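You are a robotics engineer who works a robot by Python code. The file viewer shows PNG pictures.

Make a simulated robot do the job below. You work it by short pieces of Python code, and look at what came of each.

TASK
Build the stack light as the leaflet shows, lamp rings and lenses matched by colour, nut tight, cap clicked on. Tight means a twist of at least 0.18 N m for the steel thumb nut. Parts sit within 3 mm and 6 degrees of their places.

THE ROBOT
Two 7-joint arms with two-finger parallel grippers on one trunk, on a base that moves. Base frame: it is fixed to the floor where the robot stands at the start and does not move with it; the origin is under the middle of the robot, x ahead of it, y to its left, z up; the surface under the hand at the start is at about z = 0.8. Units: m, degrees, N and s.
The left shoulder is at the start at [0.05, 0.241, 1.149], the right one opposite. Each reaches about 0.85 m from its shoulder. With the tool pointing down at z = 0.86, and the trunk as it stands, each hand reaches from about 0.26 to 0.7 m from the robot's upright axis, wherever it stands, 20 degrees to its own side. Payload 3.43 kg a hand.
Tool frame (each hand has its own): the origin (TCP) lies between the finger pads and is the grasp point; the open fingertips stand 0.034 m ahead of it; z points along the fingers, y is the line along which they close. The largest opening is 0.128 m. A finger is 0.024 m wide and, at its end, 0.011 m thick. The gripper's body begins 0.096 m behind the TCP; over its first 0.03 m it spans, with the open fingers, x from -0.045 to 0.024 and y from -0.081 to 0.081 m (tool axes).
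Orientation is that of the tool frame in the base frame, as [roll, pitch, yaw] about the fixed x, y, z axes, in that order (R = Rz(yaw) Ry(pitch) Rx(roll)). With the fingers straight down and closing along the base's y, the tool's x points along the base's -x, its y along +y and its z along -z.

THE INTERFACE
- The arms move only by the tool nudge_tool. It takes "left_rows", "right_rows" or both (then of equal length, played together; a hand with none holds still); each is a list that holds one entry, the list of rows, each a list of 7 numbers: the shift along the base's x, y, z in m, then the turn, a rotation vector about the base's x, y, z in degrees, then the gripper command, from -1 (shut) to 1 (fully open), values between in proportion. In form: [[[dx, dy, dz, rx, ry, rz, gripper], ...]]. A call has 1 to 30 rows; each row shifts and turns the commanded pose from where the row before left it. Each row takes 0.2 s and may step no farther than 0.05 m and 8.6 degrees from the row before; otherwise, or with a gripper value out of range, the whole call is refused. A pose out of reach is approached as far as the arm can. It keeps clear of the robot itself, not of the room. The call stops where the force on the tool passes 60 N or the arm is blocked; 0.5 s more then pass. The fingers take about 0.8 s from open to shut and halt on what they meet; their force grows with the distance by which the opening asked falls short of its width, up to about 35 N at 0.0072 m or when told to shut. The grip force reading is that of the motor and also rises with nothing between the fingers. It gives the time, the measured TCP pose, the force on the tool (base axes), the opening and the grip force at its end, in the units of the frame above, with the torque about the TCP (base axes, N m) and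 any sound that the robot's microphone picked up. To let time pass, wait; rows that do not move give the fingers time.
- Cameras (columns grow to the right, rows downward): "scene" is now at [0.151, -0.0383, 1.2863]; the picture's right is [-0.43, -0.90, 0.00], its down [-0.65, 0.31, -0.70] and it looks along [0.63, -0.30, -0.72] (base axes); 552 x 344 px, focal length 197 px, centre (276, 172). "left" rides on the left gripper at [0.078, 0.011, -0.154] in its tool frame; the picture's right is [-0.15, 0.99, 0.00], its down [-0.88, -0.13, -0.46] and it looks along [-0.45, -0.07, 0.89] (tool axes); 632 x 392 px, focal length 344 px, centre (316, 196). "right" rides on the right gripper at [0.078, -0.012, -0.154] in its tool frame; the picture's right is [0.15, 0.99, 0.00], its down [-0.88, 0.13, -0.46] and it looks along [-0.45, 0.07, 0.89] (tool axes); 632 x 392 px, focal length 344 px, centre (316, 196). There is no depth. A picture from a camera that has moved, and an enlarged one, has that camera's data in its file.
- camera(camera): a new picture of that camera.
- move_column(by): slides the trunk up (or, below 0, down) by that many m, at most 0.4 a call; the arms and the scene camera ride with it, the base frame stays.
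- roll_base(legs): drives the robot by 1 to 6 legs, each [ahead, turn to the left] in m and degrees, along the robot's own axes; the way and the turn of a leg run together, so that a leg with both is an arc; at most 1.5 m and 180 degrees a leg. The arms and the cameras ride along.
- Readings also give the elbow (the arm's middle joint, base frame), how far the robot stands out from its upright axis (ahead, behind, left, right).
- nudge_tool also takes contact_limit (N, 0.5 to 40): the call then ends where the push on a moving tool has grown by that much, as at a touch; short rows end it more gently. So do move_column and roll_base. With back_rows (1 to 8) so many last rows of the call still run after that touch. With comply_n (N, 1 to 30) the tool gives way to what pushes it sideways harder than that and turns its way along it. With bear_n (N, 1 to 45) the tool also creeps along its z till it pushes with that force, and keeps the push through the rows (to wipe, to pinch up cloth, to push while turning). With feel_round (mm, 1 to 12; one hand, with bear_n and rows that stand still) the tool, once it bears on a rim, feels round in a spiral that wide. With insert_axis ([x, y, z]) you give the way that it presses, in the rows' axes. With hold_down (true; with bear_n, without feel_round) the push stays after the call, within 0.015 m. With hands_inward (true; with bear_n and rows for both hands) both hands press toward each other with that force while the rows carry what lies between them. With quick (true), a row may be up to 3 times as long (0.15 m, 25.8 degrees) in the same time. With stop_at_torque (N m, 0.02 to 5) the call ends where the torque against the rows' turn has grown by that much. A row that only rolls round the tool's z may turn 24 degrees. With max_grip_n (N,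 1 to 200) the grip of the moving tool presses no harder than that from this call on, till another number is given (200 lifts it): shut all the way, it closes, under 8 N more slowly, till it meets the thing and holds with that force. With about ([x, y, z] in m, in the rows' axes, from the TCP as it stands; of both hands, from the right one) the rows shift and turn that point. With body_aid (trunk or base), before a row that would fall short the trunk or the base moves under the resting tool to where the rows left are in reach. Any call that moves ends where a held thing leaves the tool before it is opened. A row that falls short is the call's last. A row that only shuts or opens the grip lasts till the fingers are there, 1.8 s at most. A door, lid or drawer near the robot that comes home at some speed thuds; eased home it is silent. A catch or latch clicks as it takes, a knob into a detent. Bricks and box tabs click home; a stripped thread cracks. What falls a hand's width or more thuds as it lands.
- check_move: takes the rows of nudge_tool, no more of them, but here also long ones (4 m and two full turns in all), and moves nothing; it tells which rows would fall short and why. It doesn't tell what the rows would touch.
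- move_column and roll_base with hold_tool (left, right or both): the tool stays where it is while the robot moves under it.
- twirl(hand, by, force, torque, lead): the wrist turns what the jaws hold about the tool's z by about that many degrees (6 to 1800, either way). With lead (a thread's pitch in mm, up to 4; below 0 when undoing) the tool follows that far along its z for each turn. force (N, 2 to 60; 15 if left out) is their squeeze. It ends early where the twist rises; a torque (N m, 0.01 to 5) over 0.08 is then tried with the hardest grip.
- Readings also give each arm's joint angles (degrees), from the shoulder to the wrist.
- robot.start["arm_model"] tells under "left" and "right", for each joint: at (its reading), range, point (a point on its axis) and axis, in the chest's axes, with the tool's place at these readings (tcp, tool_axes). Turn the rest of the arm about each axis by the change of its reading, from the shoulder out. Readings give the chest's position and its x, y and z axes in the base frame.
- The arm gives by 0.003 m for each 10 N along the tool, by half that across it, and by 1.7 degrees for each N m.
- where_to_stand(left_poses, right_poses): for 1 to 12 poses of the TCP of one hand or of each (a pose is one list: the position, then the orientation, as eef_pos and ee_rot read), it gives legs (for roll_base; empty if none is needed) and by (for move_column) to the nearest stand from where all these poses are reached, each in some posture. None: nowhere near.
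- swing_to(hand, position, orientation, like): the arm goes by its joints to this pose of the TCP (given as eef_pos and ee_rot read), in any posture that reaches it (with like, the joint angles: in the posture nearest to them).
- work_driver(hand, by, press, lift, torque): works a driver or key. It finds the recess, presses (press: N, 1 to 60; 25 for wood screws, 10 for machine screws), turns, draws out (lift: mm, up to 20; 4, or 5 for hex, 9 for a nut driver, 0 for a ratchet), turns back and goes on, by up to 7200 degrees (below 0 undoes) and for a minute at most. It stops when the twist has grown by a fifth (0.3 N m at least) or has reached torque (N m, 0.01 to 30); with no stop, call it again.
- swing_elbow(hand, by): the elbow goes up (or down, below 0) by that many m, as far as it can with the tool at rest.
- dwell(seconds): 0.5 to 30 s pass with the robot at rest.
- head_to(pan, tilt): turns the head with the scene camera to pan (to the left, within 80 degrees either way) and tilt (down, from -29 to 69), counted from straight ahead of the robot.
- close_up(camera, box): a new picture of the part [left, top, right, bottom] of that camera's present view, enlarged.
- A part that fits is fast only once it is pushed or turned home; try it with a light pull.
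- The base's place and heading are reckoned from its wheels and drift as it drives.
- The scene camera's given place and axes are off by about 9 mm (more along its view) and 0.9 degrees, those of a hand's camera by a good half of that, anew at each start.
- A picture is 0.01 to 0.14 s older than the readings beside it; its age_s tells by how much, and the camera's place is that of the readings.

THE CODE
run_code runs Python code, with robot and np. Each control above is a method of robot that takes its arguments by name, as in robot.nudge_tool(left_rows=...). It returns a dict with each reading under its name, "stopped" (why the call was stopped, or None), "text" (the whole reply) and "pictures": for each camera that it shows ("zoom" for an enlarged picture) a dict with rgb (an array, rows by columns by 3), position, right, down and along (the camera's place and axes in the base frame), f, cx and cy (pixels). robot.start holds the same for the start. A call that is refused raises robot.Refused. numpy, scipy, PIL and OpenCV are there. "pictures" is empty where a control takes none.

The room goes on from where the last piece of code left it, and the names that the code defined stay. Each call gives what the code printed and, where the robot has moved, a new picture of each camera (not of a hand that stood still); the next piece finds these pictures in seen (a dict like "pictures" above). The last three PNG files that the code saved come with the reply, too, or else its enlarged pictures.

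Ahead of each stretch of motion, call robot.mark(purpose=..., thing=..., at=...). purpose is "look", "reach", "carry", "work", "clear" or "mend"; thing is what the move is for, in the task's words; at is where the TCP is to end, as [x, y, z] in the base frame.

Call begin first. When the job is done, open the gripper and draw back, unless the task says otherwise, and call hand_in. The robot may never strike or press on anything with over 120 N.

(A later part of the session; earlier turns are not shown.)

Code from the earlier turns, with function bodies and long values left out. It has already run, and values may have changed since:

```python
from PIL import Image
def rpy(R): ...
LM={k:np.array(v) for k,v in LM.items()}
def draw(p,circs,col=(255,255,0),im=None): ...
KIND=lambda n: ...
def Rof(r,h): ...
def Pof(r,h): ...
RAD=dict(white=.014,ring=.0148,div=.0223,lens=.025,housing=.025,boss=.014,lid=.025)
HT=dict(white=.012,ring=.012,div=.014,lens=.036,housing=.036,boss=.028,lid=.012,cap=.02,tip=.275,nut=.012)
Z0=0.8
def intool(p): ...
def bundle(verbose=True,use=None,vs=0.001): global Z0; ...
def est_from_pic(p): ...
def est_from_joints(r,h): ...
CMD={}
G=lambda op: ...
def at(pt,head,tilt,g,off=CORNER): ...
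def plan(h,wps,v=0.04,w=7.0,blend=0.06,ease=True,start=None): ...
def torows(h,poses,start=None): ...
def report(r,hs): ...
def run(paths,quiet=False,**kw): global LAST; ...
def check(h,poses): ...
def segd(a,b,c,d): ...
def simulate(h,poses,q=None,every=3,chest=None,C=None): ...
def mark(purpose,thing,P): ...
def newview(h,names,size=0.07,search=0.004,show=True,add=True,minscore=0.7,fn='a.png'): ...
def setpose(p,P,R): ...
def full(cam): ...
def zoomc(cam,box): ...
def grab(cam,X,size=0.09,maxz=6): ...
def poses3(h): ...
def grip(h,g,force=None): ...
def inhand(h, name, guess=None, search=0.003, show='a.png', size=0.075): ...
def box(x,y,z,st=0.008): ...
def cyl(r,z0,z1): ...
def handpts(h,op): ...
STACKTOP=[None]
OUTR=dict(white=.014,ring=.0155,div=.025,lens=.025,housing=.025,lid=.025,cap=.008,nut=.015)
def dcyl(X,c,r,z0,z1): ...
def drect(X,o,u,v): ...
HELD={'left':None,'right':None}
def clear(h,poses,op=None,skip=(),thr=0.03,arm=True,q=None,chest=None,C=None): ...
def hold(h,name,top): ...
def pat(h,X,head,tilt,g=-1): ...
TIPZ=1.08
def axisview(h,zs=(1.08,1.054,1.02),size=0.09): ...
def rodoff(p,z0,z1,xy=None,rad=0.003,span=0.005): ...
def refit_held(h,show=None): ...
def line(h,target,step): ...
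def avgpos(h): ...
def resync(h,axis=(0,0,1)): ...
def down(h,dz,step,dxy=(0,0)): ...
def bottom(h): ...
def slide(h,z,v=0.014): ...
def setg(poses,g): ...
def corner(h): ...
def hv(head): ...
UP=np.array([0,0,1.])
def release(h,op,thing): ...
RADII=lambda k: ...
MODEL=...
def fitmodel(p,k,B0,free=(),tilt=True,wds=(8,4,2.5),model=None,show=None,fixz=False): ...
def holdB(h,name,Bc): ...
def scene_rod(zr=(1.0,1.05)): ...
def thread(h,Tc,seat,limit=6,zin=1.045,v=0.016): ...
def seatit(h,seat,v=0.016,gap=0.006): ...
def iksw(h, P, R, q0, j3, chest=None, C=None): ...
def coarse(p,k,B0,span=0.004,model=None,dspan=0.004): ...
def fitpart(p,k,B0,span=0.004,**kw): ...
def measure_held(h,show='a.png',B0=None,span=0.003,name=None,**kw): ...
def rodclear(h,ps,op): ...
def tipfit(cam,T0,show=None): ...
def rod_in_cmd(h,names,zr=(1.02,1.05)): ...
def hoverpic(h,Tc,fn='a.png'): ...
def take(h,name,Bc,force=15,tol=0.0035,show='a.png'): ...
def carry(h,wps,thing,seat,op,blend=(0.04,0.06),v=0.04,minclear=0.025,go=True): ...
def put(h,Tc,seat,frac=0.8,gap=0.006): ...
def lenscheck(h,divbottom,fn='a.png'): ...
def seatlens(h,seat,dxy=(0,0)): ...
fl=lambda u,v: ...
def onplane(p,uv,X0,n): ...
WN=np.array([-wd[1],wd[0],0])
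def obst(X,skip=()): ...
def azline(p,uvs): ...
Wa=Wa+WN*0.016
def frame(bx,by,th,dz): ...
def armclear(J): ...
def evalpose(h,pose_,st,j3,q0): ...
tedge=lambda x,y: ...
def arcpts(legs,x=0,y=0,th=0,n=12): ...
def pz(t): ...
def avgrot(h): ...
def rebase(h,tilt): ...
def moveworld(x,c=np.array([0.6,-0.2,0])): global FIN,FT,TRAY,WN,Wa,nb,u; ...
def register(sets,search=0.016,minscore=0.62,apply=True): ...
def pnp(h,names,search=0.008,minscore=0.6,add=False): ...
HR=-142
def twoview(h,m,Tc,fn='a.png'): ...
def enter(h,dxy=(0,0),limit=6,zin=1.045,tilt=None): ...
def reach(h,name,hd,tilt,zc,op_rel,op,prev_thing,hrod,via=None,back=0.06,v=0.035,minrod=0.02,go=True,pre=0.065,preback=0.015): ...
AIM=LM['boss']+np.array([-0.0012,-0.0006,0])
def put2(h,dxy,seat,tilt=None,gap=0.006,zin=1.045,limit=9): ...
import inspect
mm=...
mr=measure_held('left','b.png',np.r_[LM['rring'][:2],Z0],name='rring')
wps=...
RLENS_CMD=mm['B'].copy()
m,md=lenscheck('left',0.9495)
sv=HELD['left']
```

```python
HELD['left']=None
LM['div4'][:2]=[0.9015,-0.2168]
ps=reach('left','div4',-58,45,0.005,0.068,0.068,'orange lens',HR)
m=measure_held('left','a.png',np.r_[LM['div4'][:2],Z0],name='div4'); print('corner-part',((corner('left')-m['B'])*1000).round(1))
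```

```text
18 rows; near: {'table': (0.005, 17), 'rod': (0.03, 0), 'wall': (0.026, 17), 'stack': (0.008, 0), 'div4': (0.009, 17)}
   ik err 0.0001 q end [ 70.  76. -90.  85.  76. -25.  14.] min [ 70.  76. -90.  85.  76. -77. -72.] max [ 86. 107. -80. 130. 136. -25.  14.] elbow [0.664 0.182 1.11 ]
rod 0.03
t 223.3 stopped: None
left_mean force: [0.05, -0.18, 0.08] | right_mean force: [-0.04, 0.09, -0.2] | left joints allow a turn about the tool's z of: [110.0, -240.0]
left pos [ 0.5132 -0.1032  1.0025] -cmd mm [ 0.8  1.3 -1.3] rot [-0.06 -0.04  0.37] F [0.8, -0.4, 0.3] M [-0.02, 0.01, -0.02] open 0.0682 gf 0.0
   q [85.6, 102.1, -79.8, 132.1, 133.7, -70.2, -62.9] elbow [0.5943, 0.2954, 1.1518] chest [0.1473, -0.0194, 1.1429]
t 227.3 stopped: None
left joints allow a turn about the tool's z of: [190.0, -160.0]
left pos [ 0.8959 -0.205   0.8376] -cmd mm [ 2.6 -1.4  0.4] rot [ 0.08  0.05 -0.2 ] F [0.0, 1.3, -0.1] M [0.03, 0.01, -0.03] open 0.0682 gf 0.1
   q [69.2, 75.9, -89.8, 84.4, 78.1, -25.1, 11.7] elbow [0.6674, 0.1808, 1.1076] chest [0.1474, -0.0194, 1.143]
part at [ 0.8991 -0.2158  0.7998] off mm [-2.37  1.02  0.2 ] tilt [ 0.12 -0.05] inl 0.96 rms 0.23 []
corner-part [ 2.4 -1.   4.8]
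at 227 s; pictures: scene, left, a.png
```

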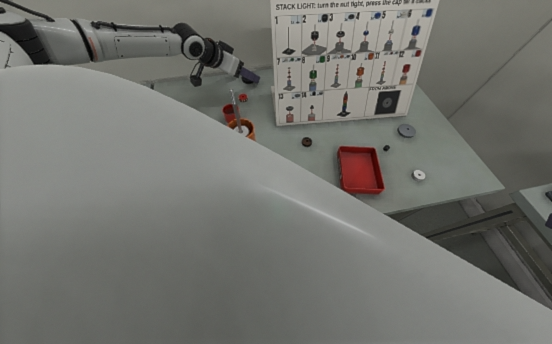

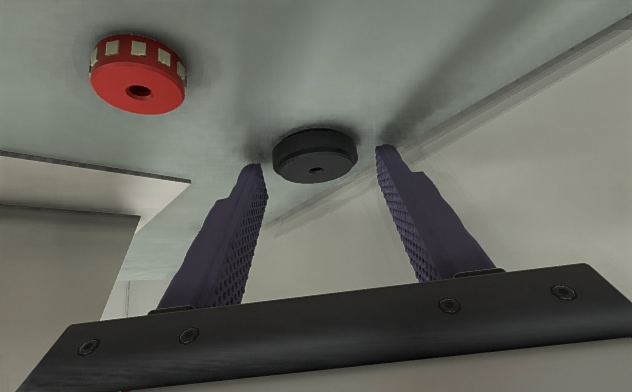

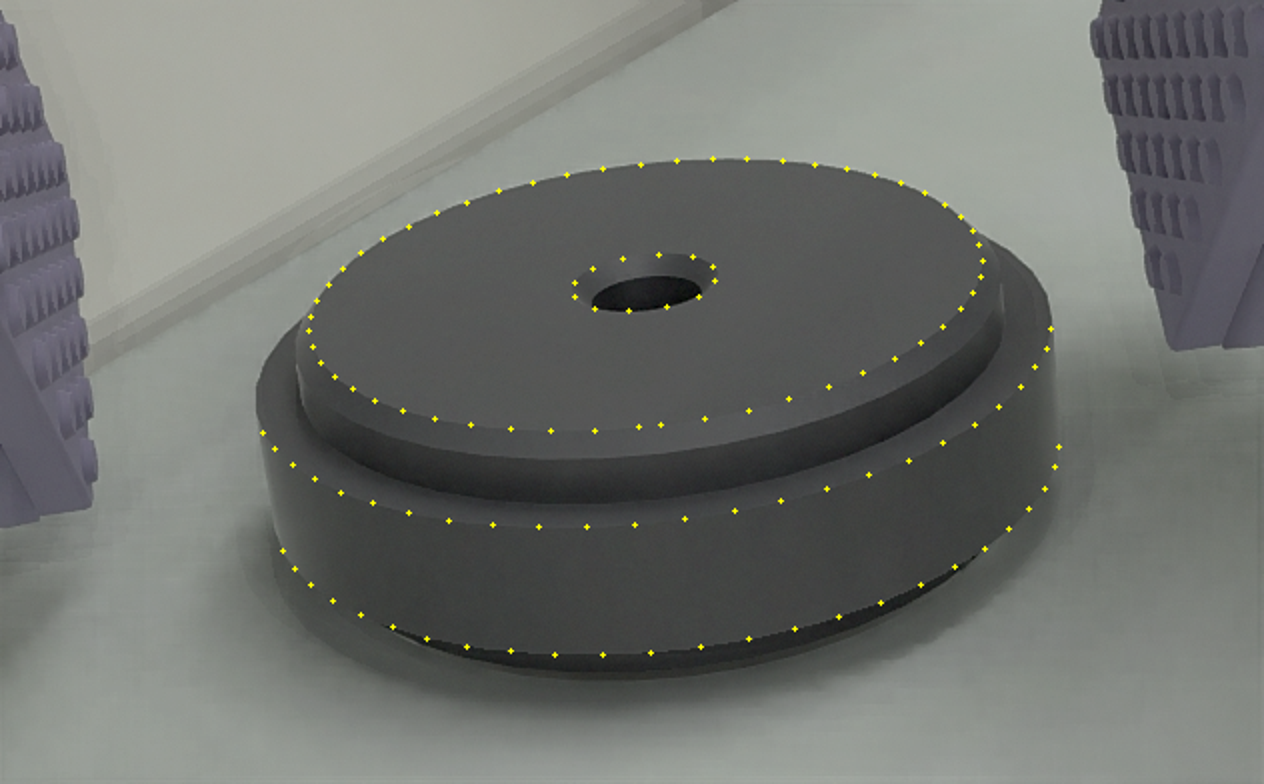

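```python
m=measure_held('left',None,m['B'],name='div4'); d=(m['B']-corner('left')); d[2]=0; print(d)
c=CMD['left']
r=run({'left':[(c['P']+d*0.8,c['R'],c['g']),(c['P']+d*0.8,c['R'],-1)]},max_grip_n=15)
m=measure_held('left','a.png',m['B'],name='div4'); holdB('left','div4',m['B']); print('corner-part',((corner('left')-m['B'])*1000).round(1))
mr=measure_held('left','b.png',np.r_[LM['rring'][:2],Z0],name='rring')
```

```text
part at [ 0.8991 -0.2158  0.7998] off mm [ 0.01 -0.02 -0.01] tilt [ 0.1  -0.05] inl 0.95 rms 0.23 []
[-0.0024  0.001   0.    ]
t 229.0 stopped: None
left joints allow a turn about the tool's z of: [190.0, -160.0]
left pos [ 0.8937 -0.2044  0.8374] -cmd mm [ 2.3 -1.6  0.2] rot [0.01 0.17 0.36] F [0.0, -0.1, -0.8] M [0.03, 0.02, 0.0] open 0.0494 gf 12.4
   q [69.1, 76.2, -89.8, 85.4, 75.6, -25.3, 14.5] elbow [0.6652, 0.1801, 1.1093] chest [0.1473, -0.0194, 1.143]
part at [ 0.8995 -0.2159  0.7999] off mm [ 0.37 -0.07  0.02] tilt [0.04 0.05] inl 0.93 rms 0.24 []
corner-part [ 0.1 -0.1  4.8]
part at [ 0.808  -0.1708  0.7998] off mm [-0.06  1.59  0.14] tilt [ 0.1  -0.03] inl 0.93 rms 0.23 []
at 229 s; pictures: scene, left, a.png, b.png
```

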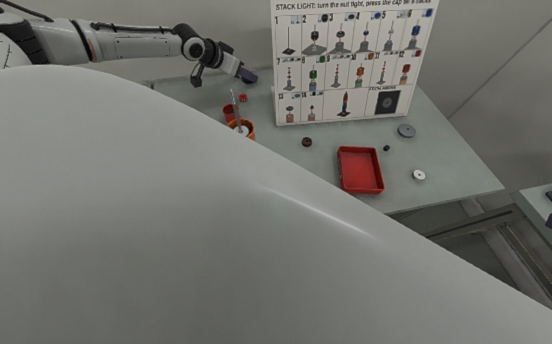

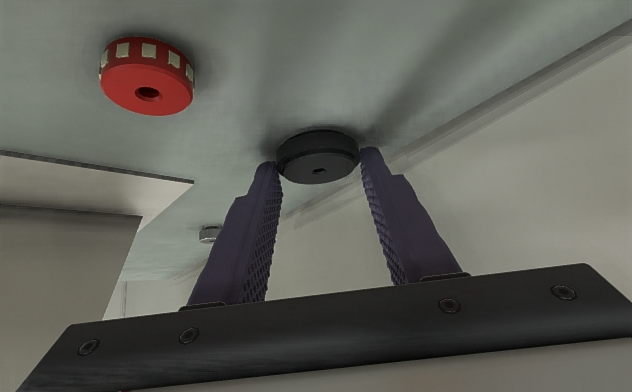

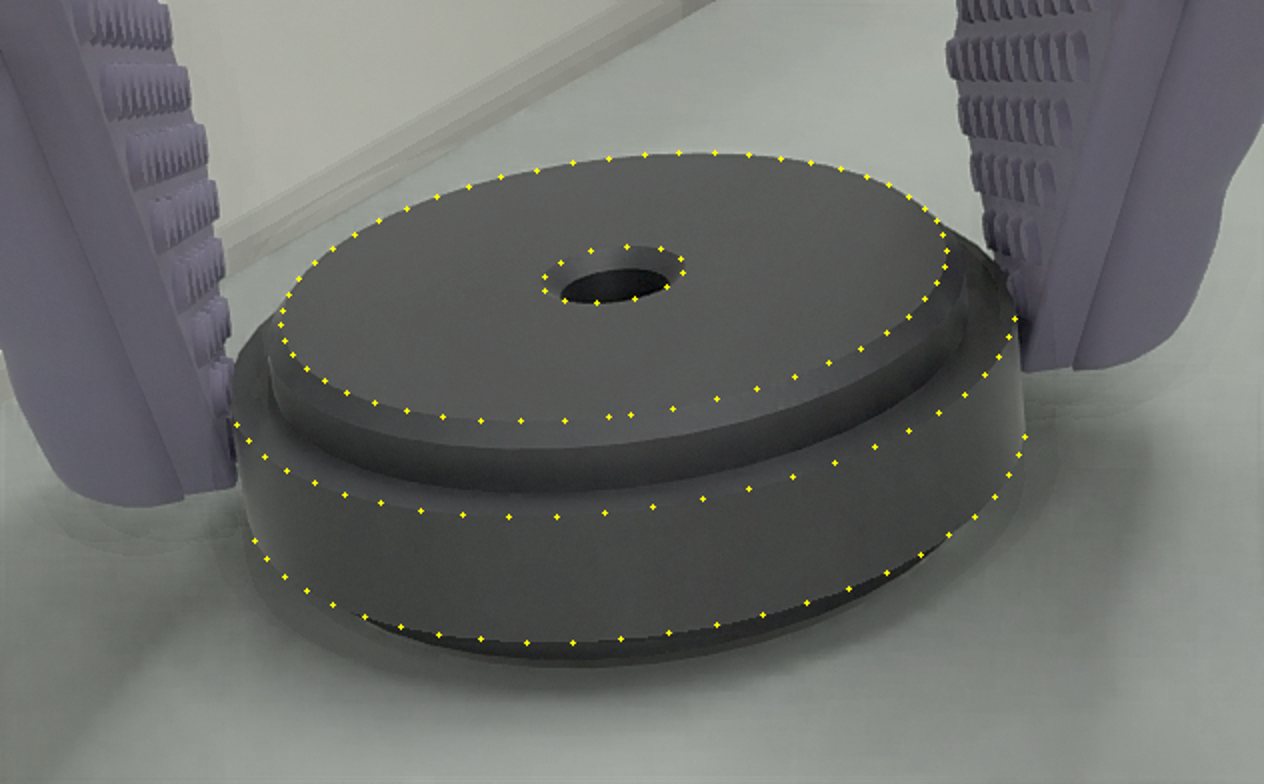

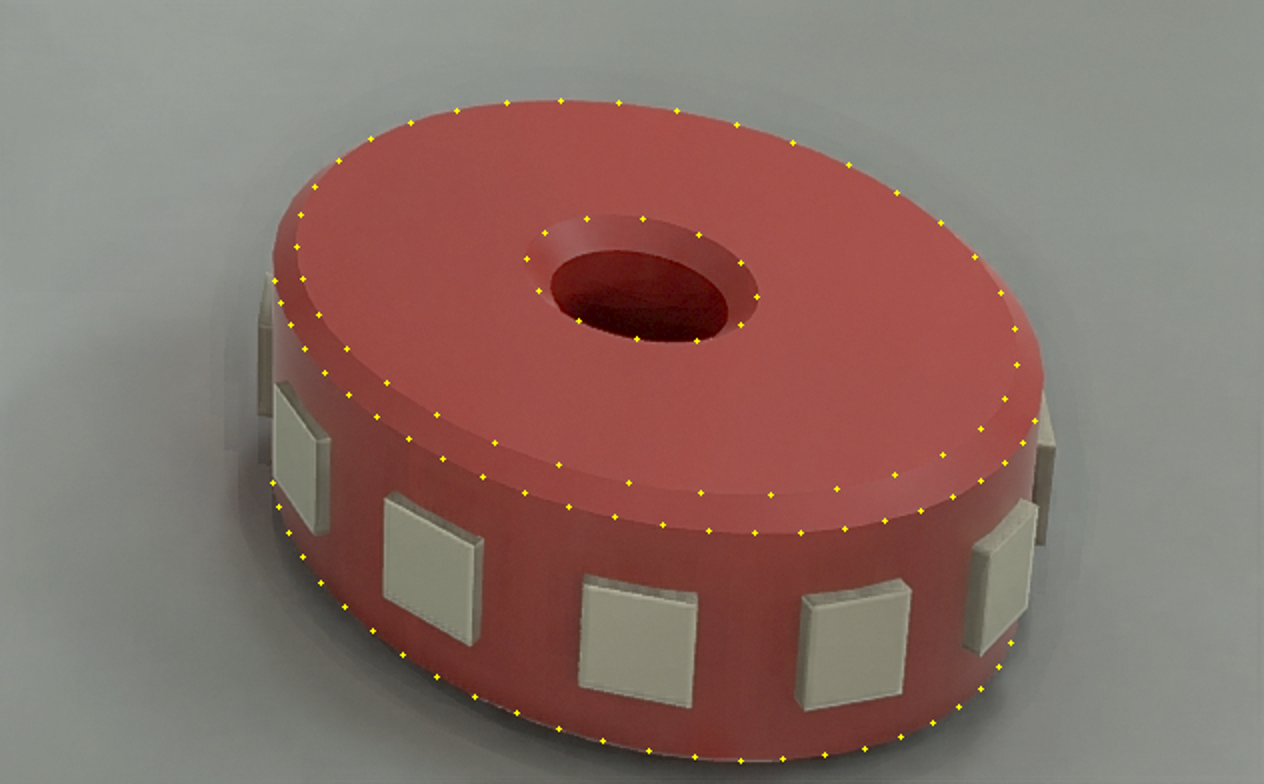

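```python
LM['rring'][:2]=[0.8081,-0.1716]
b=bottom('left')
ps=carry('left',[pat('left',b+UP*0.08+[-0.015,0.01,0],-62,45),pat('left',[0.59,-0.065,1.13],HR+8,45),pat('left',[AIM[0],AIM[1],TIPZ+0.014],HR,45)],'black divider',0.9935,0.05,minclear=0.02)
m=measure_held('left','b.png'); holdB('left','div4',m['B']); Tc=rod_in_cmd('left',['wR']); xy=twoview('left',m,Tc)
```

```text
17 rows; near: {'table': (0.02, 0), 'rod': (0.029, 16), 'part-rod': (0.022, 15)}
   ik err 0.0 q end [ 96.  93. -62. 124. 144. -87. -44.] min [ 70.  78. -89.  88.  78. -97. -49.] max [ 97. 102. -61. 124. 144. -27.  12.] elbow [0.625 0.261 1.153]
rod [0.233, 0.234, 0.238, 0.232, 0.222, 0.209, 0.193, 0.182, 0.165, 0.139, 0.113, 0.098, 0.089, 0.069, 0.044, 0.032, 0.029]
t 233.1 stopped: None
left joints allow a turn about the tool's z of: [120.0, -210.0]
left pos [ 0.5153 -0.1041  1.1303] -cmd mm [ 1.9  0.2 -1. ] rot [-0.05 -0.29 -0.09] F [-0.4, -0.4, -0.5] M [0.0, 0.03, -0.01] open 0.0494 gf 12.7
   q [90.9, 93.0, -57.1, 123.2, 144.1, -87.1, -44.8] elbow [0.6246, 0.2584, 1.1514] chest [0.1469, -0.0199, 1.1409]
part at [ 0.5013 -0.1138  1.094 ] off mm [ 0.03  0.01 -0.03] tilt [-0.05 -0.01] inl 0.93 rms 0.24 []
used ['wR'] readings [-0.04 -0.28 -0.13] [ 1.6 -0.4 -1.2] true-cmd: rot [-0.12 -0.32 -0.04] mm [ 1.83 -0.65 -1.11]
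rod side offset -0.33 score 0.9 tip-nominal mm [-2.29  1.02  1.17] PART-TIP mm [ 1.12 -1.61 12.8 ]
scene fit: part-tip [ 1.87 -0.48 11.8 ] tilt [-0.22 -0.26] inl 0.74 rod 0.05 0.88 => PART-TIP two views [ 2.58 -0.59]
at 233 s; pictures: scene, left, b.png, a.png
```

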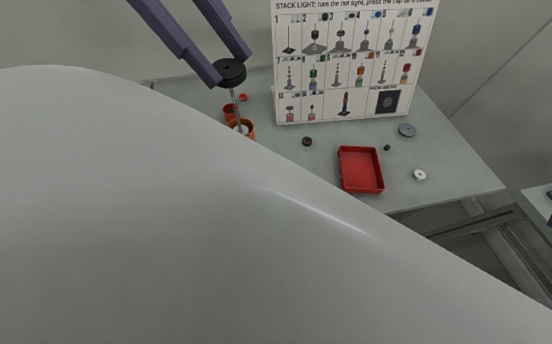

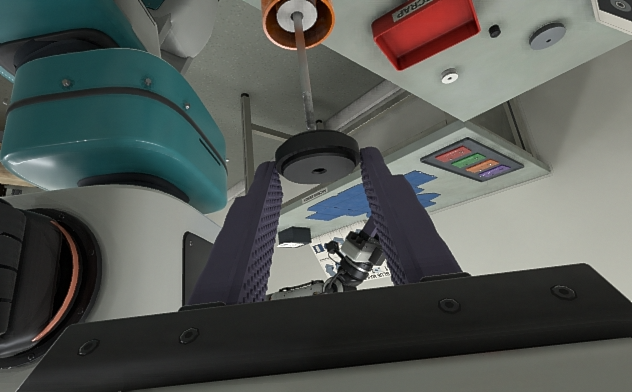

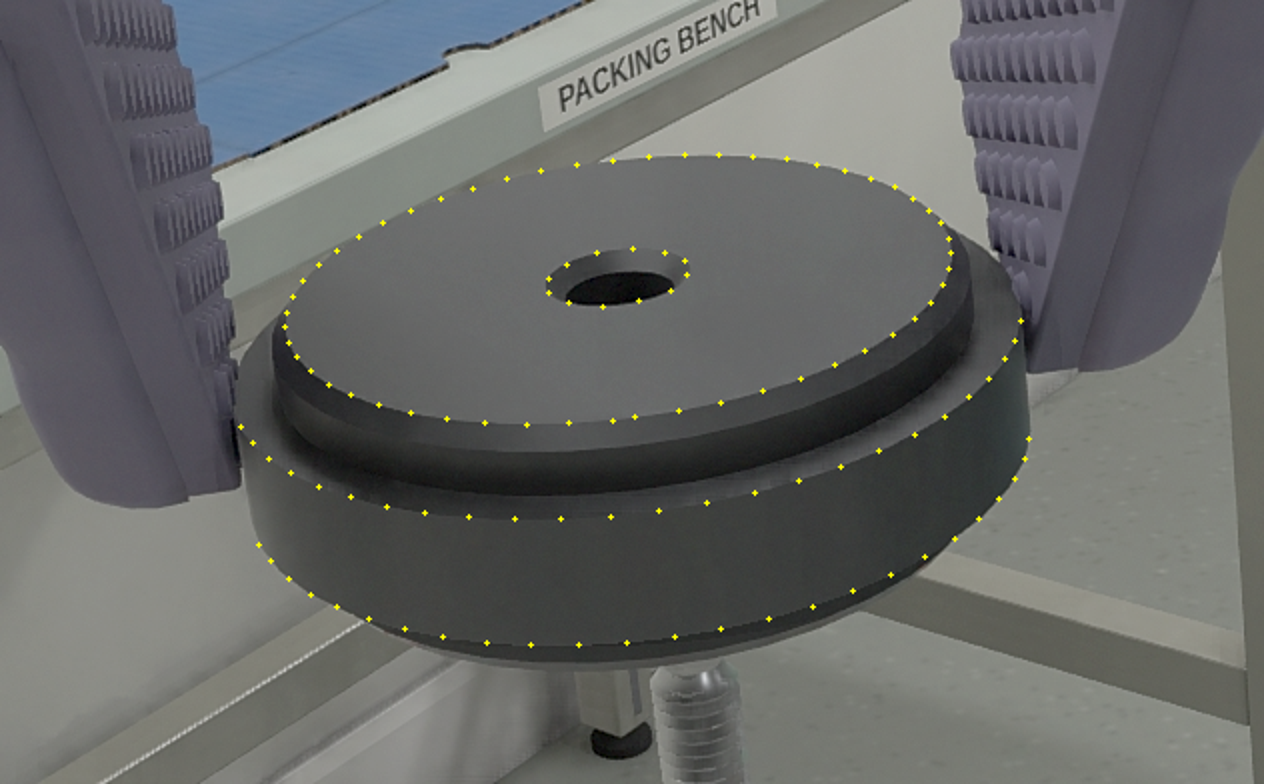

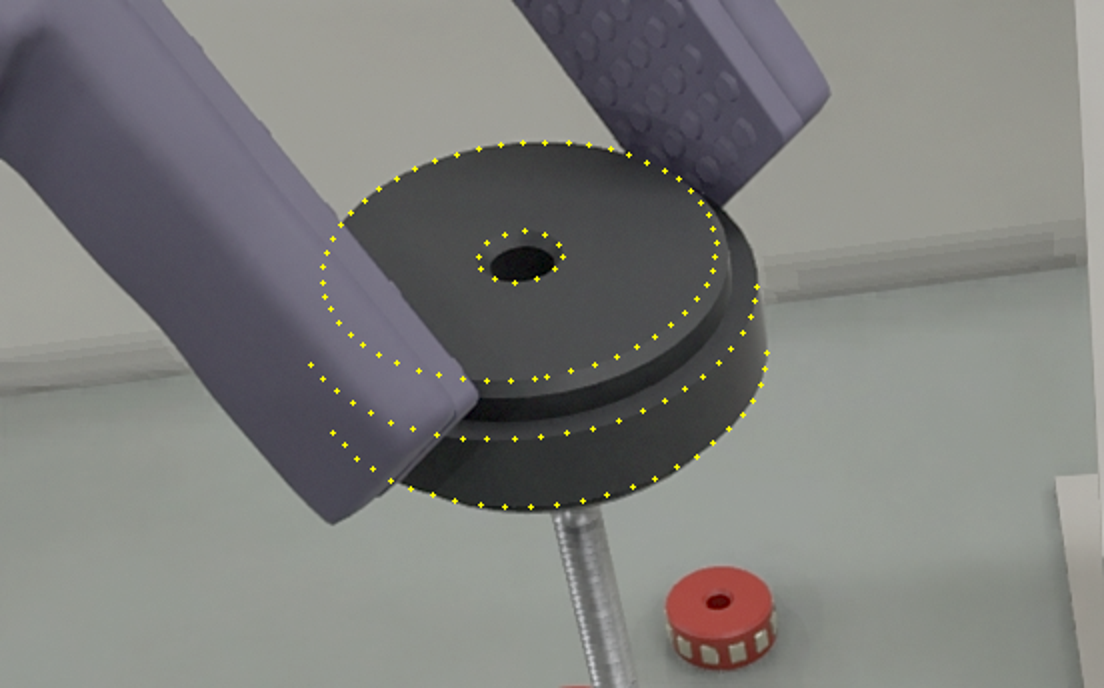

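```python
r=put2('left',-np.array([0.0021,-0.0007]),0.9935,gap=0.008); print(r)
```

```text
in: F [0.0, -0.2, -0.6] pos-cmd [ 0.8 -1.  -0.2]
part at [ 0.4992 -0.1131  1.0464] off mm [-0.    0.01 -0.03] tilt [ 0.02 -0.02] inl 0.92 rms 0.24 []
slid: [-0.3, 0.6, 0.3]
t 239.0 stopped: stopped in row 7 (left hand): the force on the tool changed by as much as was asked; the commanded pose now lies on the row's line, as far along as the tool got
left joints allow a turn about the tool's z of: [110.0, -260.0] | stopped in row 7 (left hand): the force on the tool changed by as much as was asked; the commanded pose now lies on the row's line, as far along as the tool got
left pos [ 0.5126 -0.1045  1.0304] -cmd mm [ 1.3 -0.9  3.5] rot [-0.1  -0.33  0.08] F [0.3, 1.2, 0.5] M [-0.02, 0.0, 0.02] open 0.0494 gf 12.6
   q [84.1, 101.3, -72.0, 131.1, 136.9, -73.9, -59.8] elbow [0.5982, 0.2937, 1.1508] chest [0.1469, -0.0199, 1.1405]
resync by [ 1.4 -0.6  3.5]
bottom [ 0.4992 -0.1131  0.993 ] seat expected 0.9935
part at [ 0.4994 -0.1129  0.9931] off mm [0.19 0.14 0.13] tilt [ 0.11 -0.  ] inl 0.9 rms 0.24 []
seat error mm -0.41
True
at 239 s; pictures: scene, left, a.png
```

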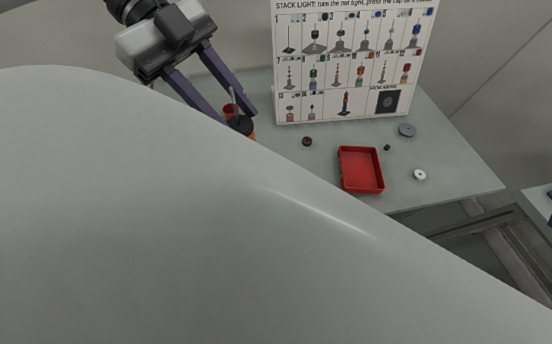

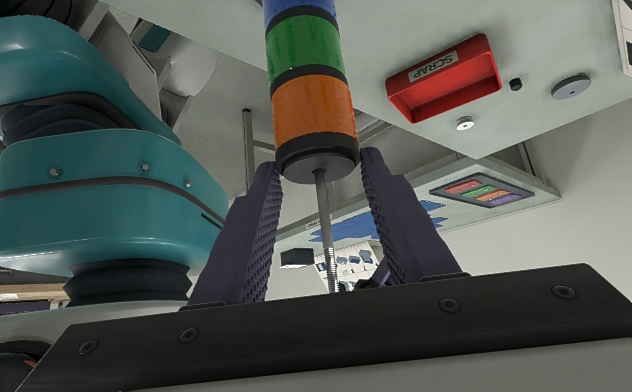

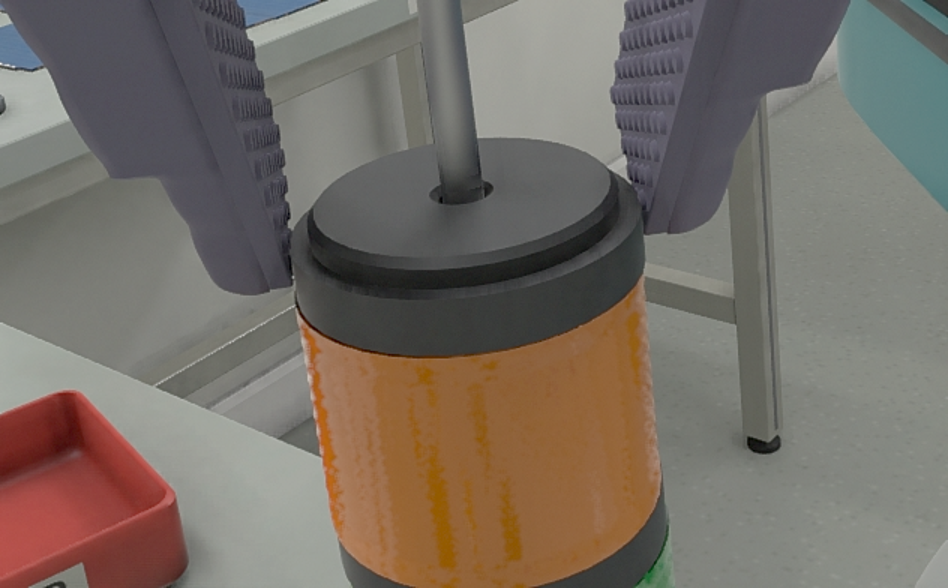

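```python
STACKTOP[0]=1.0095
sv=HELD['left']; HELD['left']=None
for hd in (-65,-75,-85,-95):
    print(hd); ps=reach('left','rring',hd,45,0.0025,0.068,0.052,'black divider',HR,go=False)
HELD['left']=sv
```

```text
-65
16 rows; near: {'table': (0.002, 15), 'rod': (0.029, 0), 'stack': (0.007, 0), 'rring': (0.01, 15), 'rlens': (0.012, 15)}
   ik err 0.0002 q end [ 60.  90. -87. 107.  65. -21.  21.] min [ 60.  90. -87. 107.  65. -80. -68.] max [ 84. 109. -72. 130. 139. -21.  21.] elbow [0.634 0.247 1.132]
rod 0.029
-75
15 rows; near: {'table': (0.002, 14), 'rod': (0.029, 0), 'stack': (0.007, 0), 'rring': (0.01, 14), 'rlens': (0.008, 14)}
   ik err 0.0002 q end [ 64.  90. -90. 101. 102. -21. -22.] min [ 64.  90. -90. 101. 101. -80. -69.] max [ 84. 108. -72. 130. 139. -21. -21.] elbow [0.635 0.245 1.131]
rod 0.029
-85
14 rows; near: {'table': (0.002, 13), 'rod': (0.029, 0), 'stack': (0.007, 0), 'rring': (0.01, 13), 'rlens': (0.005, 13)}
   ik err 0.0 q end [ 68.  88. -93.  93. 126. -28. -53.] min [ 68.  88. -93.  93. 122. -80. -69.] max [ 84. 107. -72. 130. 139. -28. -47.] elbow [0.64  0.236 1.128]
rod 0.029
-95
14 rows; near: {'table': (0.002, 13), 'rod': (0.029, 0), 'stack': (0.007, 0), 'rring': (0.01, 13), 'rlens': (0.007, 13)}
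   ik err 0.0 q end [ 69.  85. -93.  85. 137. -39. -71.] min [ 69.  85. -93.  85. 131. -81. -71.] max [ 84. 106. -72. 130. 139. -39. -62.] elbow [0.648 0.222 1.122]
rod 0.029
at 239 s; pictures: none, as the robot has not moved
```

```python
print(robot.start['arm_model']['left']['range'])
sv=HELD['left']; HELD['left']=None
LMr=LM['rlens'].copy(); LM['rlens'][:2]=RLENS_CMD[:2]
for hd,tl in ((-50,45),(-55,45),(-60,45),(-65,40),(-75,40),(-75,38),(-85,38)):
    print(hd,tl); ps=reach('left','rring',hd,tl,0.0025,0.068,0.052,'black divider',HR,go=False)
HELD['left']=sv; LM['rlens']=LMr
```

```text
[[-66.0, 170.0], [-23.0, 147.0], [-147.0, 147.0], [2.0, 144.0], [-164.0, 164.0], [-115.0, 115.0], [-172.0, 172.0]]
-50 45
18 rows; near: {'table': (0.002, 17), 'rod': (0.029, 0), 'stack': (0.007, 0), 'rring': (0.01, 17), 'rlens': (0.019, 17)}
   ik err 0.0001 q end [ 60.  88. -86. 114.  34. -34.  63.] min [ 60.  88. -86. 114.  34. -80. -68.] max [ 84. 112. -72. 130. 139. -30.  63.] elbow [0.64  0.237 1.126]
rod 0.029
-55 45
18 rows; near: {'table': (0.002, 17), 'rod': (0.029, 0), 'stack': (0.007, 0), 'rring': (0.011, 17), 'rlens': (0.018, 17)}
   ik err 0.0002 q end [ 60.  89. -87. 112.  41. -29.  53.] min [ 60.  89. -87. 112.  41. -80. -68.] max [ 84. 111. -72. 130. 139. -29.  53.] elbow [0.637 0.242 1.129]
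rod 0.029
-60 45
17 rows; near: {'table': (0.003, 16), 'rod': (0.029, 0), 'stack': (0.007, 0), 'rring': (0.011, 16), 'rlens': (0.016, 16)}
   ik err 0.0002 q end [ 60.  90. -86. 110.  51. -24.  39.] min [ 60.  90. -86. 110.  51. -80. -68.] max [ 84. 110. -72. 130. 139. -24.  39.] elbow [0.635 0.245 1.131]
rod 0.029
-65 40
17 rows; near: {'table': (0.003, 16), 'rod': (0.029, 0), 'stack': (0.007, 0), 'rring': (0.01, 16), 'rlens': (0.019, 16)}
   ik err 0.0001 q end [ 62.  88. -85. 106.  72. -29.  16.] min [ 62.  88. -85. 106.  72. -80. -68.] max [ 84. 108. -72. 130. 139. -29.  16.] elbow [0.639 0.238 1.128]
rod 0.029
-75 40
15 rows; near: {'table': (0.002, 14), 'rod': (0.029, 0), 'stack': (0.007, 0), 'rring': (0.01, 14), 'rlens': (0.014, 14)}
   ik err 0.0002 q end [ 65.  88. -87. 100.  95. -29. -15.] min [ 65.  88. -87. 100.  95. -80. -68.] max [ 84. 107. -72. 130. 139. -29. -14.] elbow [0.64  0.237 1.128]
rod 0.029
-75 38
15 rows; near: {'table': (0.002, 14), 'rod': (0.029, 0), 'stack': (0.007, 0), 'rring': (0.01, 14), 'rlens': (0.016, 14)}
   ik err 0.0002 q end [ 65.  87. -86. 100.  94. -32. -13.] min [ 65.  87. -86. 100.  94. -80. -68.] max [ 84. 107. -72. 130. 139. -32. -13.] elbow [0.642 0.232 1.127]
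rod 0.029
-85 38
14 rows; near: {'table': (0.002, 13), 'rod': (0.029, 0), 'stack': (0.007, 0), 'rring': (0.01, 13), 'rlens': (0.012, 13)}
   ik err 0.0002 q end [ 68.  86. -88.  93. 110. -37. -37.] min [ 68.  86. -88.  93. 110. -80. -69.] max [ 84. 106. -72. 130. 139. -37. -35.] elbow [0.646 0.225 1.125]
rod 0.029
at 239 s; pictures: none, as the robot has not moved
```

```python
HELD['left']=None
LM['rring'][:2]=[0.8072,-0.1712]
ps=reach('left','rring',-60,45,0.0025,0.068,0.052,'black divider',HR)
m=measure_held('left','a.png',np.r_[LM['rring'][:2],Z0],name='rring'); print('corner-part',((corner('left')-m['B'])*1000).round(1))
```

```text
17 rows; near: {'table': (0.003, 16), 'rod': (0.029, 0), 'stack': (0.007, 0), 'rring': (0.011, 16), 'rlens': (0.014, 16)}
   ik err 0.0002 q end [ 60.  90. -86. 110.  50. -24.  40.] min [ 60.  90. -86. 110.  50. -80. -68.] max [ 84. 110. -72. 130. 139. -24.  40.] elbow [0.635 0.245 1.131]
rod 0.029
t 239.8 stopped: None
left_mean force: [0.15, 0.24, 0.16] | right_mean force: [0.28, 0.13, -0.1] | left joints allow a turn about the tool's z of: [110.0, -260.0]
left pos [ 0.5126 -0.1045  1.0304] -cmd mm [ 1.3 -0.9  0.1] rot [-0.1  -0.33  0.08] F [-0.3, 0.6, -0.7] M [-0.01, 0.02, -0.01] open 0.0684 gf 0.0
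   q [84.2, 101.3, -72.0, 131.1, 136.9, -73.9, -59.8] elbow [0.6, 0.2918, 1.1487] chest [0.1469, -0.0199, 1.1405]
t 243.6 stopped: None
left joints allow a turn about the tool's z of: [210.0, -130.0]
left pos [ 0.8019 -0.1561  0.8352] -cmd mm [2.5 1.6 0.5] rot [ 0.09 -0.36  0.05] F [-0.5, -0.2, -0.2] M [-0.03, 0.03, 0.01] open 0.0521 gf 0.1
   q [60.3, 89.8, -87.4, 110.0, 49.2, -24.1, 40.4] elbow [0.6356, 0.2452, 1.1353] chest [0.1475, -0.02, 1.1417]
part at [ 0.8082 -0.1727  0.7994] off mm [ 0.96 -1.48 -0.24] tilt [-0.    0.39] inl 0.99 rms 0.22 []
corner-part [-1.   1.5  2.7]
at 244 s; pictures: scene, left, a.png
```

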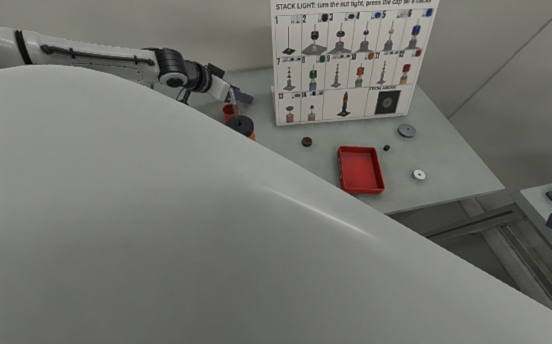

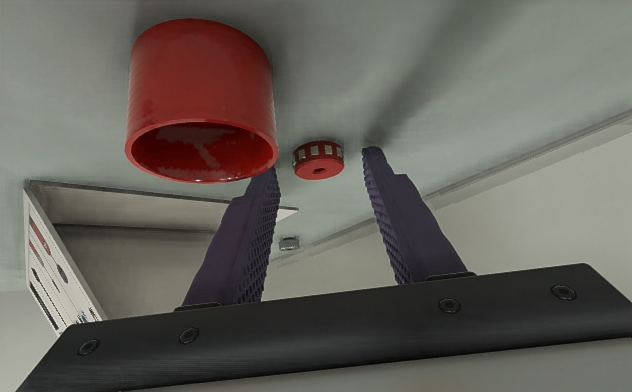

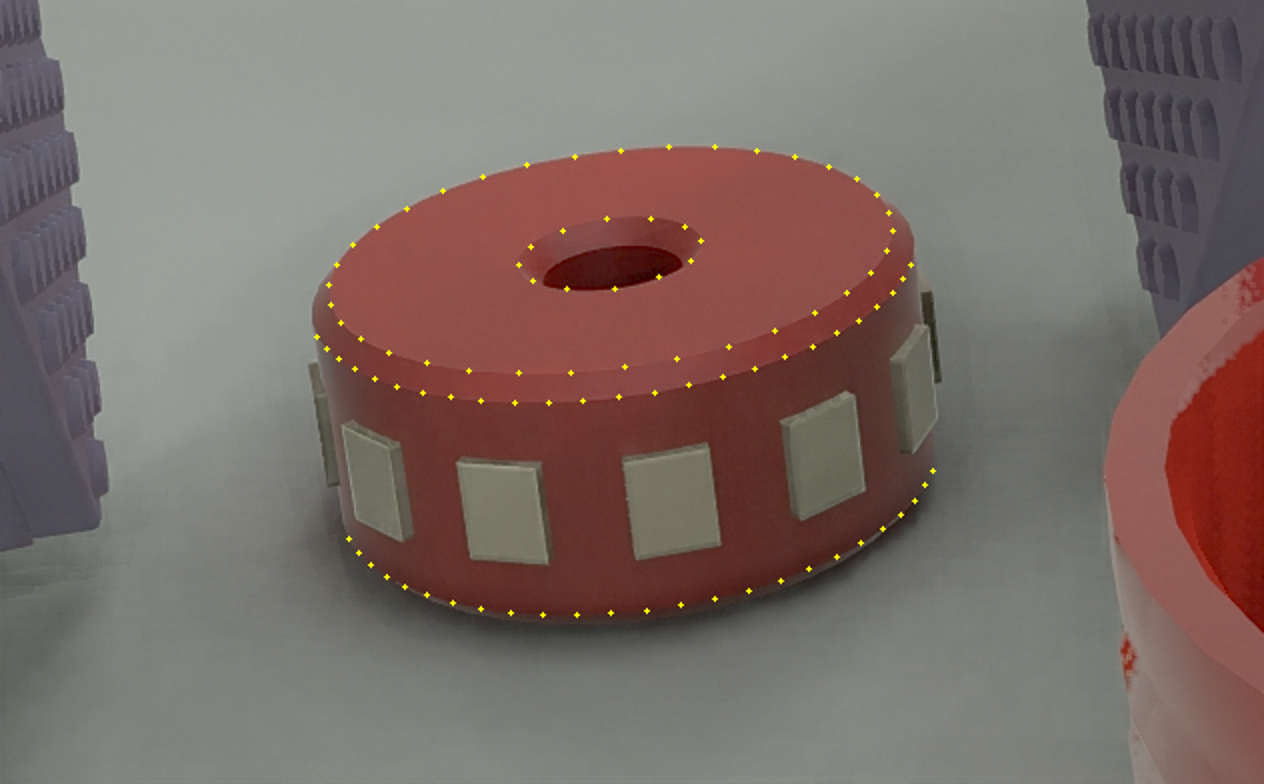

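```python
d=(m['B']-corner('left')); d[2]=0
c=CMD['left']
r=run({'left':[(c['P']+d*0.9,c['R'],c['g']),(c['P']+d*0.9,c['R'],-1)]},max_grip_n=15)
m=measure_held('left','a.png',m['B'],name='rring'); holdB('left','rring',m['B']); print('corner-part',((corner('left')-m['B'])*1000).round(1))
pn1=grab('left',LM['nut']-[0,0,0.006],0.03)
Image.fromarray(draw(pn1,[])[::-1,::-1]).resize((948,588)).save('b.png')
print(MODEL); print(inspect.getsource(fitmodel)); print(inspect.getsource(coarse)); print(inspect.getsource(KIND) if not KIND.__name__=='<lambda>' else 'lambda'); print(HT,RAD,OUTR)
```

```text
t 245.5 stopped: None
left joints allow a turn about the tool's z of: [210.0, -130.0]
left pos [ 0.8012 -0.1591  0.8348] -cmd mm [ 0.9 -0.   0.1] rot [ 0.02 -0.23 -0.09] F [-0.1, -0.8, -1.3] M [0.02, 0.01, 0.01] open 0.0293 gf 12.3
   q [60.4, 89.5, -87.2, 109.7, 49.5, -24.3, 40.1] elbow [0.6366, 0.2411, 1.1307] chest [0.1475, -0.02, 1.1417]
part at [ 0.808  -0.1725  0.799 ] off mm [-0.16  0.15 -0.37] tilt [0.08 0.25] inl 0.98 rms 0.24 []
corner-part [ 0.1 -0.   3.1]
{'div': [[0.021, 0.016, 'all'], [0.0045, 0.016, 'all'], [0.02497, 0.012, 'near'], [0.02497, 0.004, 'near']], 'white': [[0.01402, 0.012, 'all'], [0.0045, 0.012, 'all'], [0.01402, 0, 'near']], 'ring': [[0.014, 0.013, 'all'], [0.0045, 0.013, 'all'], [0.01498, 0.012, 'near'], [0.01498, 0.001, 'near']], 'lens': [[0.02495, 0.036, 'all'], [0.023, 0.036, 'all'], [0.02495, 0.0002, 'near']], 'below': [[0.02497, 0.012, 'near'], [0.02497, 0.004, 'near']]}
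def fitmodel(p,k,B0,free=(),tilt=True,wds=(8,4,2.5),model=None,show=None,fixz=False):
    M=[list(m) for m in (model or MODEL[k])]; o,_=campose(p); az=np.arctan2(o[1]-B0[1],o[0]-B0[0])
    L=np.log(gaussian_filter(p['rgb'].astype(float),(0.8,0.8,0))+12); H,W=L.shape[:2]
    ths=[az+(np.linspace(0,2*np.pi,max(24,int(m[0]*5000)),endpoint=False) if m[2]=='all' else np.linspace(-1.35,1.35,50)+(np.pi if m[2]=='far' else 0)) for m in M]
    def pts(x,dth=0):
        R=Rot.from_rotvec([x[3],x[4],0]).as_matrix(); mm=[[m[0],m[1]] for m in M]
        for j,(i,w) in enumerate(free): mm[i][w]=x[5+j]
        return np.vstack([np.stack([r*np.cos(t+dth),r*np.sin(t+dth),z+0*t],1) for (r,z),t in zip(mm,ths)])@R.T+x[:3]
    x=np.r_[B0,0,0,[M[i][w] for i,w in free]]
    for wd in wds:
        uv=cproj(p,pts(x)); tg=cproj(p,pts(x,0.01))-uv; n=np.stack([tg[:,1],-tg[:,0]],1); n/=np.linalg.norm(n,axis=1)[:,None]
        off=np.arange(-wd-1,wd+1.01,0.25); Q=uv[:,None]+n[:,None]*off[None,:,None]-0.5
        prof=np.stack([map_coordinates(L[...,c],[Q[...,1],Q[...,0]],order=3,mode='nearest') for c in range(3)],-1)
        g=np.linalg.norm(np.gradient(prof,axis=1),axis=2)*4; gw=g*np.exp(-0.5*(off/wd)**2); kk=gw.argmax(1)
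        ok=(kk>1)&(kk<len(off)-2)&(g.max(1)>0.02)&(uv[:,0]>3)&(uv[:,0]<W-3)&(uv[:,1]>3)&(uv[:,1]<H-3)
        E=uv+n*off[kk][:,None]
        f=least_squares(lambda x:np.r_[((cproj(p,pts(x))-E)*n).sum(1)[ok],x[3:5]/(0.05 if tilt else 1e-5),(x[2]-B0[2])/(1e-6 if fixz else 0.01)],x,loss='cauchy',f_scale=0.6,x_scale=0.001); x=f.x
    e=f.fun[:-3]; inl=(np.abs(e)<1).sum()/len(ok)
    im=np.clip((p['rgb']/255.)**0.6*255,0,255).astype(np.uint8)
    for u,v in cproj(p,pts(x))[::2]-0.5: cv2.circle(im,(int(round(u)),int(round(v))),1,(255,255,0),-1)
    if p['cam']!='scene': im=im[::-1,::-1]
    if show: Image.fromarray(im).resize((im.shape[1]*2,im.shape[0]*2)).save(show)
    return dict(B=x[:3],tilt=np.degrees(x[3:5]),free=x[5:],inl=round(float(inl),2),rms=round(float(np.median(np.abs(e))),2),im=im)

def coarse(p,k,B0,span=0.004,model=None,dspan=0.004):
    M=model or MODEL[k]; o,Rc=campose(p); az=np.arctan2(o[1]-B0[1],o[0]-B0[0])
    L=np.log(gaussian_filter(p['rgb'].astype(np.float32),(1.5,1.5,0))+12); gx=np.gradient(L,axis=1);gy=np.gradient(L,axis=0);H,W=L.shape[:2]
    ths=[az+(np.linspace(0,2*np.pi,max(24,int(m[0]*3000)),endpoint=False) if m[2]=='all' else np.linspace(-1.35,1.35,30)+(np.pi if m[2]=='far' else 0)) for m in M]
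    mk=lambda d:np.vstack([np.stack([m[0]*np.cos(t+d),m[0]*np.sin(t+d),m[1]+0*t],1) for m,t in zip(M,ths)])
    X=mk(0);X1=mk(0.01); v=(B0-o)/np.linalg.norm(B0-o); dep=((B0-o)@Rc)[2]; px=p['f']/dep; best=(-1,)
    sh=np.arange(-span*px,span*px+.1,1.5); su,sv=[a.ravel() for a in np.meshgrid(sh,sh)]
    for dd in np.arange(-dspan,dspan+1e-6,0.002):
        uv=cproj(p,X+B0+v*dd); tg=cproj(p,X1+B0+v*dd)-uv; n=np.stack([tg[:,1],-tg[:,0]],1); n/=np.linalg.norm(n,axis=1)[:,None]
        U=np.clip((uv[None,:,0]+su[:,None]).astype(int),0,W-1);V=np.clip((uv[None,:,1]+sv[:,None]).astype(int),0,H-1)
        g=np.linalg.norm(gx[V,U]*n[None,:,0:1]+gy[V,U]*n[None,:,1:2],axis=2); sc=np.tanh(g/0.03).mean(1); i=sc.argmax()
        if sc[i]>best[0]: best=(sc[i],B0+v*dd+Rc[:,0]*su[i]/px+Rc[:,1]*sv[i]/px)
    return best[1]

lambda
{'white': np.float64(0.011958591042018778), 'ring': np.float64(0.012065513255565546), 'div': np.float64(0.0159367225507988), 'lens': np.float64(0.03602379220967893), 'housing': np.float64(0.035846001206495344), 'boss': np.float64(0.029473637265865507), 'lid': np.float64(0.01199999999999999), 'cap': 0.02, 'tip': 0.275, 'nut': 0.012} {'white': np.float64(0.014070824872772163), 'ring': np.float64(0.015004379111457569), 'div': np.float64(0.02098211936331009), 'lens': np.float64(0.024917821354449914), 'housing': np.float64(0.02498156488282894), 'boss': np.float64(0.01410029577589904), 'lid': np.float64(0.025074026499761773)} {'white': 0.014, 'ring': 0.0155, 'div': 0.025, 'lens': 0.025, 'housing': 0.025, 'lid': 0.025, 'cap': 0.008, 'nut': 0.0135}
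at 246 s; pictures: scene, left, a.png, b.png
```

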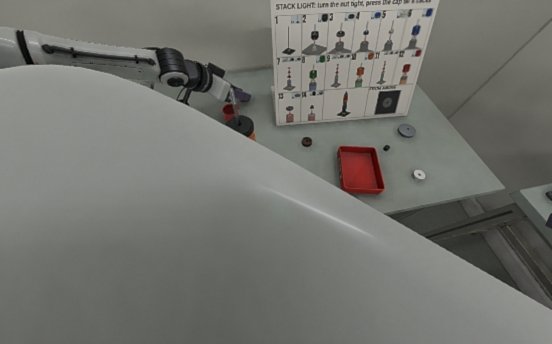

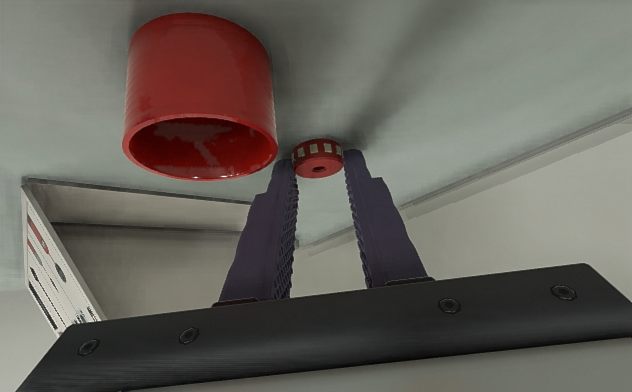

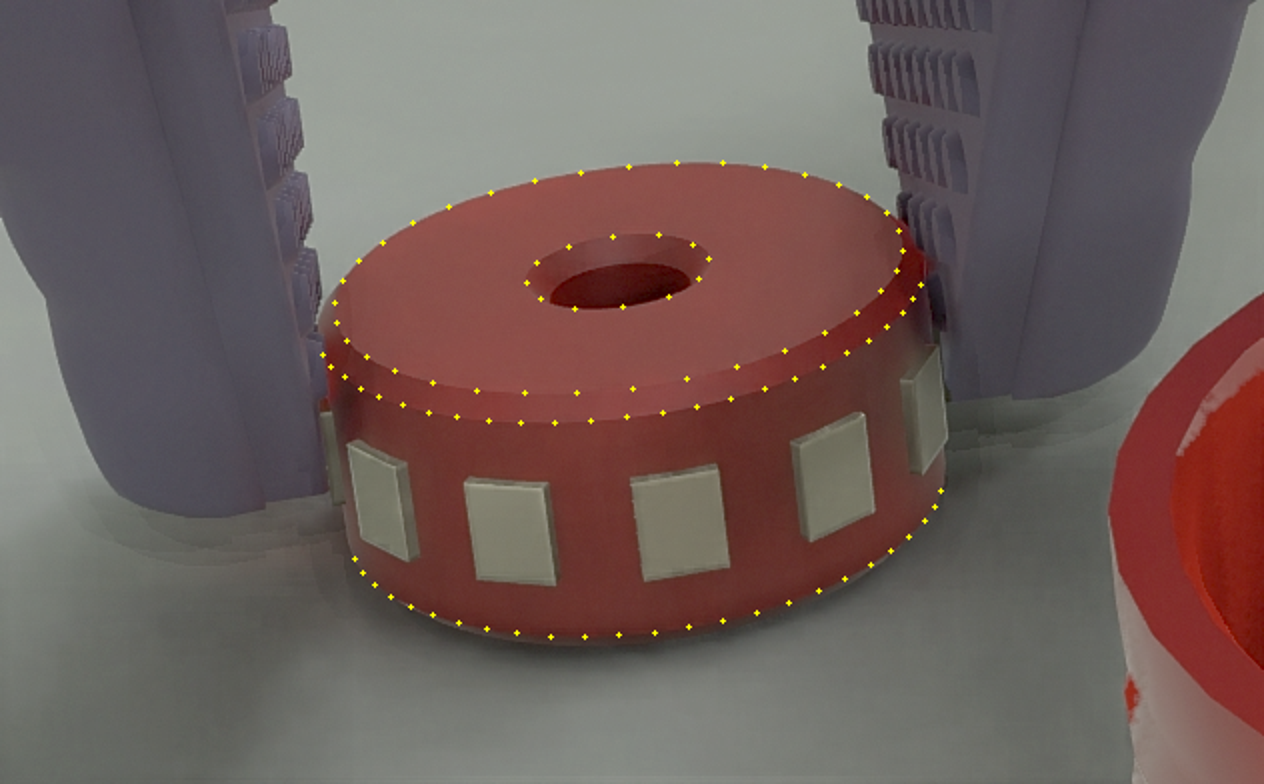

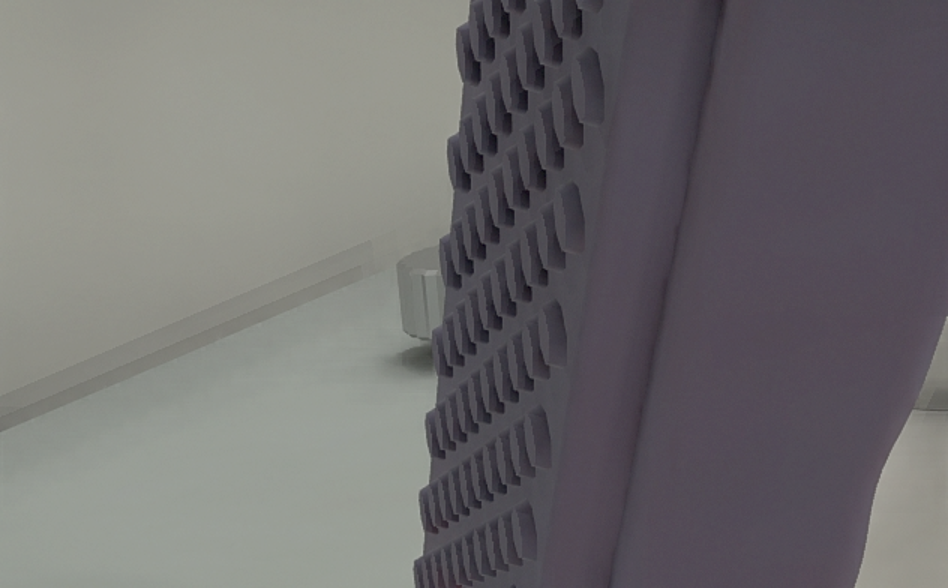

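```python
b=bottom('left')
ps=carry('left',[pat('left',b+UP*0.10,-62,45),pat('left',[0.59,-0.065,1.13],HR+8,45),pat('left',[AIM[0]-0.0012,AIM[1]+0.0005,TIPZ+0.014],HR,45)],'red lamp ring',1.0095,0.03,minclear=0.015,go=False)
for P,R,g in ps: print((P+R@HELD['left']['off']).round(4))
```

```text
17 rows; near: {'table': (0.018, 0), 'rod': (0.02, 16), 'rlens': (0.026, 0), 'part-rod': (0.017, 16)}
   ik err 0.0001 q end [ 88.  94. -54. 124. 144. -86. -45.] min [ 62.  91. -86. 110.  55. -95. -49.] max [ 89. 107. -53. 124. 145. -26.  36.] elbow [0.623 0.263 1.154]
rod [0.173, 0.174, 0.174, 0.172, 0.17, 0.162, 0.155, 0.155, 0.146, 0.127, 0.108, 0.096, 0.088, 0.068, 0.04, 0.025, 0.02]
not run
[ 0.808  -0.1725  0.8148]
[ 0.808  -0.1725  0.8463]
[ 0.8048 -0.1711  0.8854]
[ 0.7881 -0.1637  0.9194]
[ 0.7672 -0.1542  0.9423]
[ 0.7462 -0.1445  0.9644]
[ 0.7252 -0.1346  0.9865]
[ 0.7042 -0.1245  1.0086]
[ 0.6833 -0.1141  1.0307]
[ 0.6624 -0.1035  1.0528]
[ 0.6415 -0.0928  1.0749]
[ 0.6203 -0.0822  1.0965]
[ 0.5937 -0.0766  1.1131]
[ 0.5569 -0.0836  1.1157]
[ 0.5282 -0.0982  1.1053]
[ 0.5094 -0.1082  1.0978]
[ 0.5001 -0.1133  1.094 ]
at 246 s; pictures: none, as the robot has not moved
```

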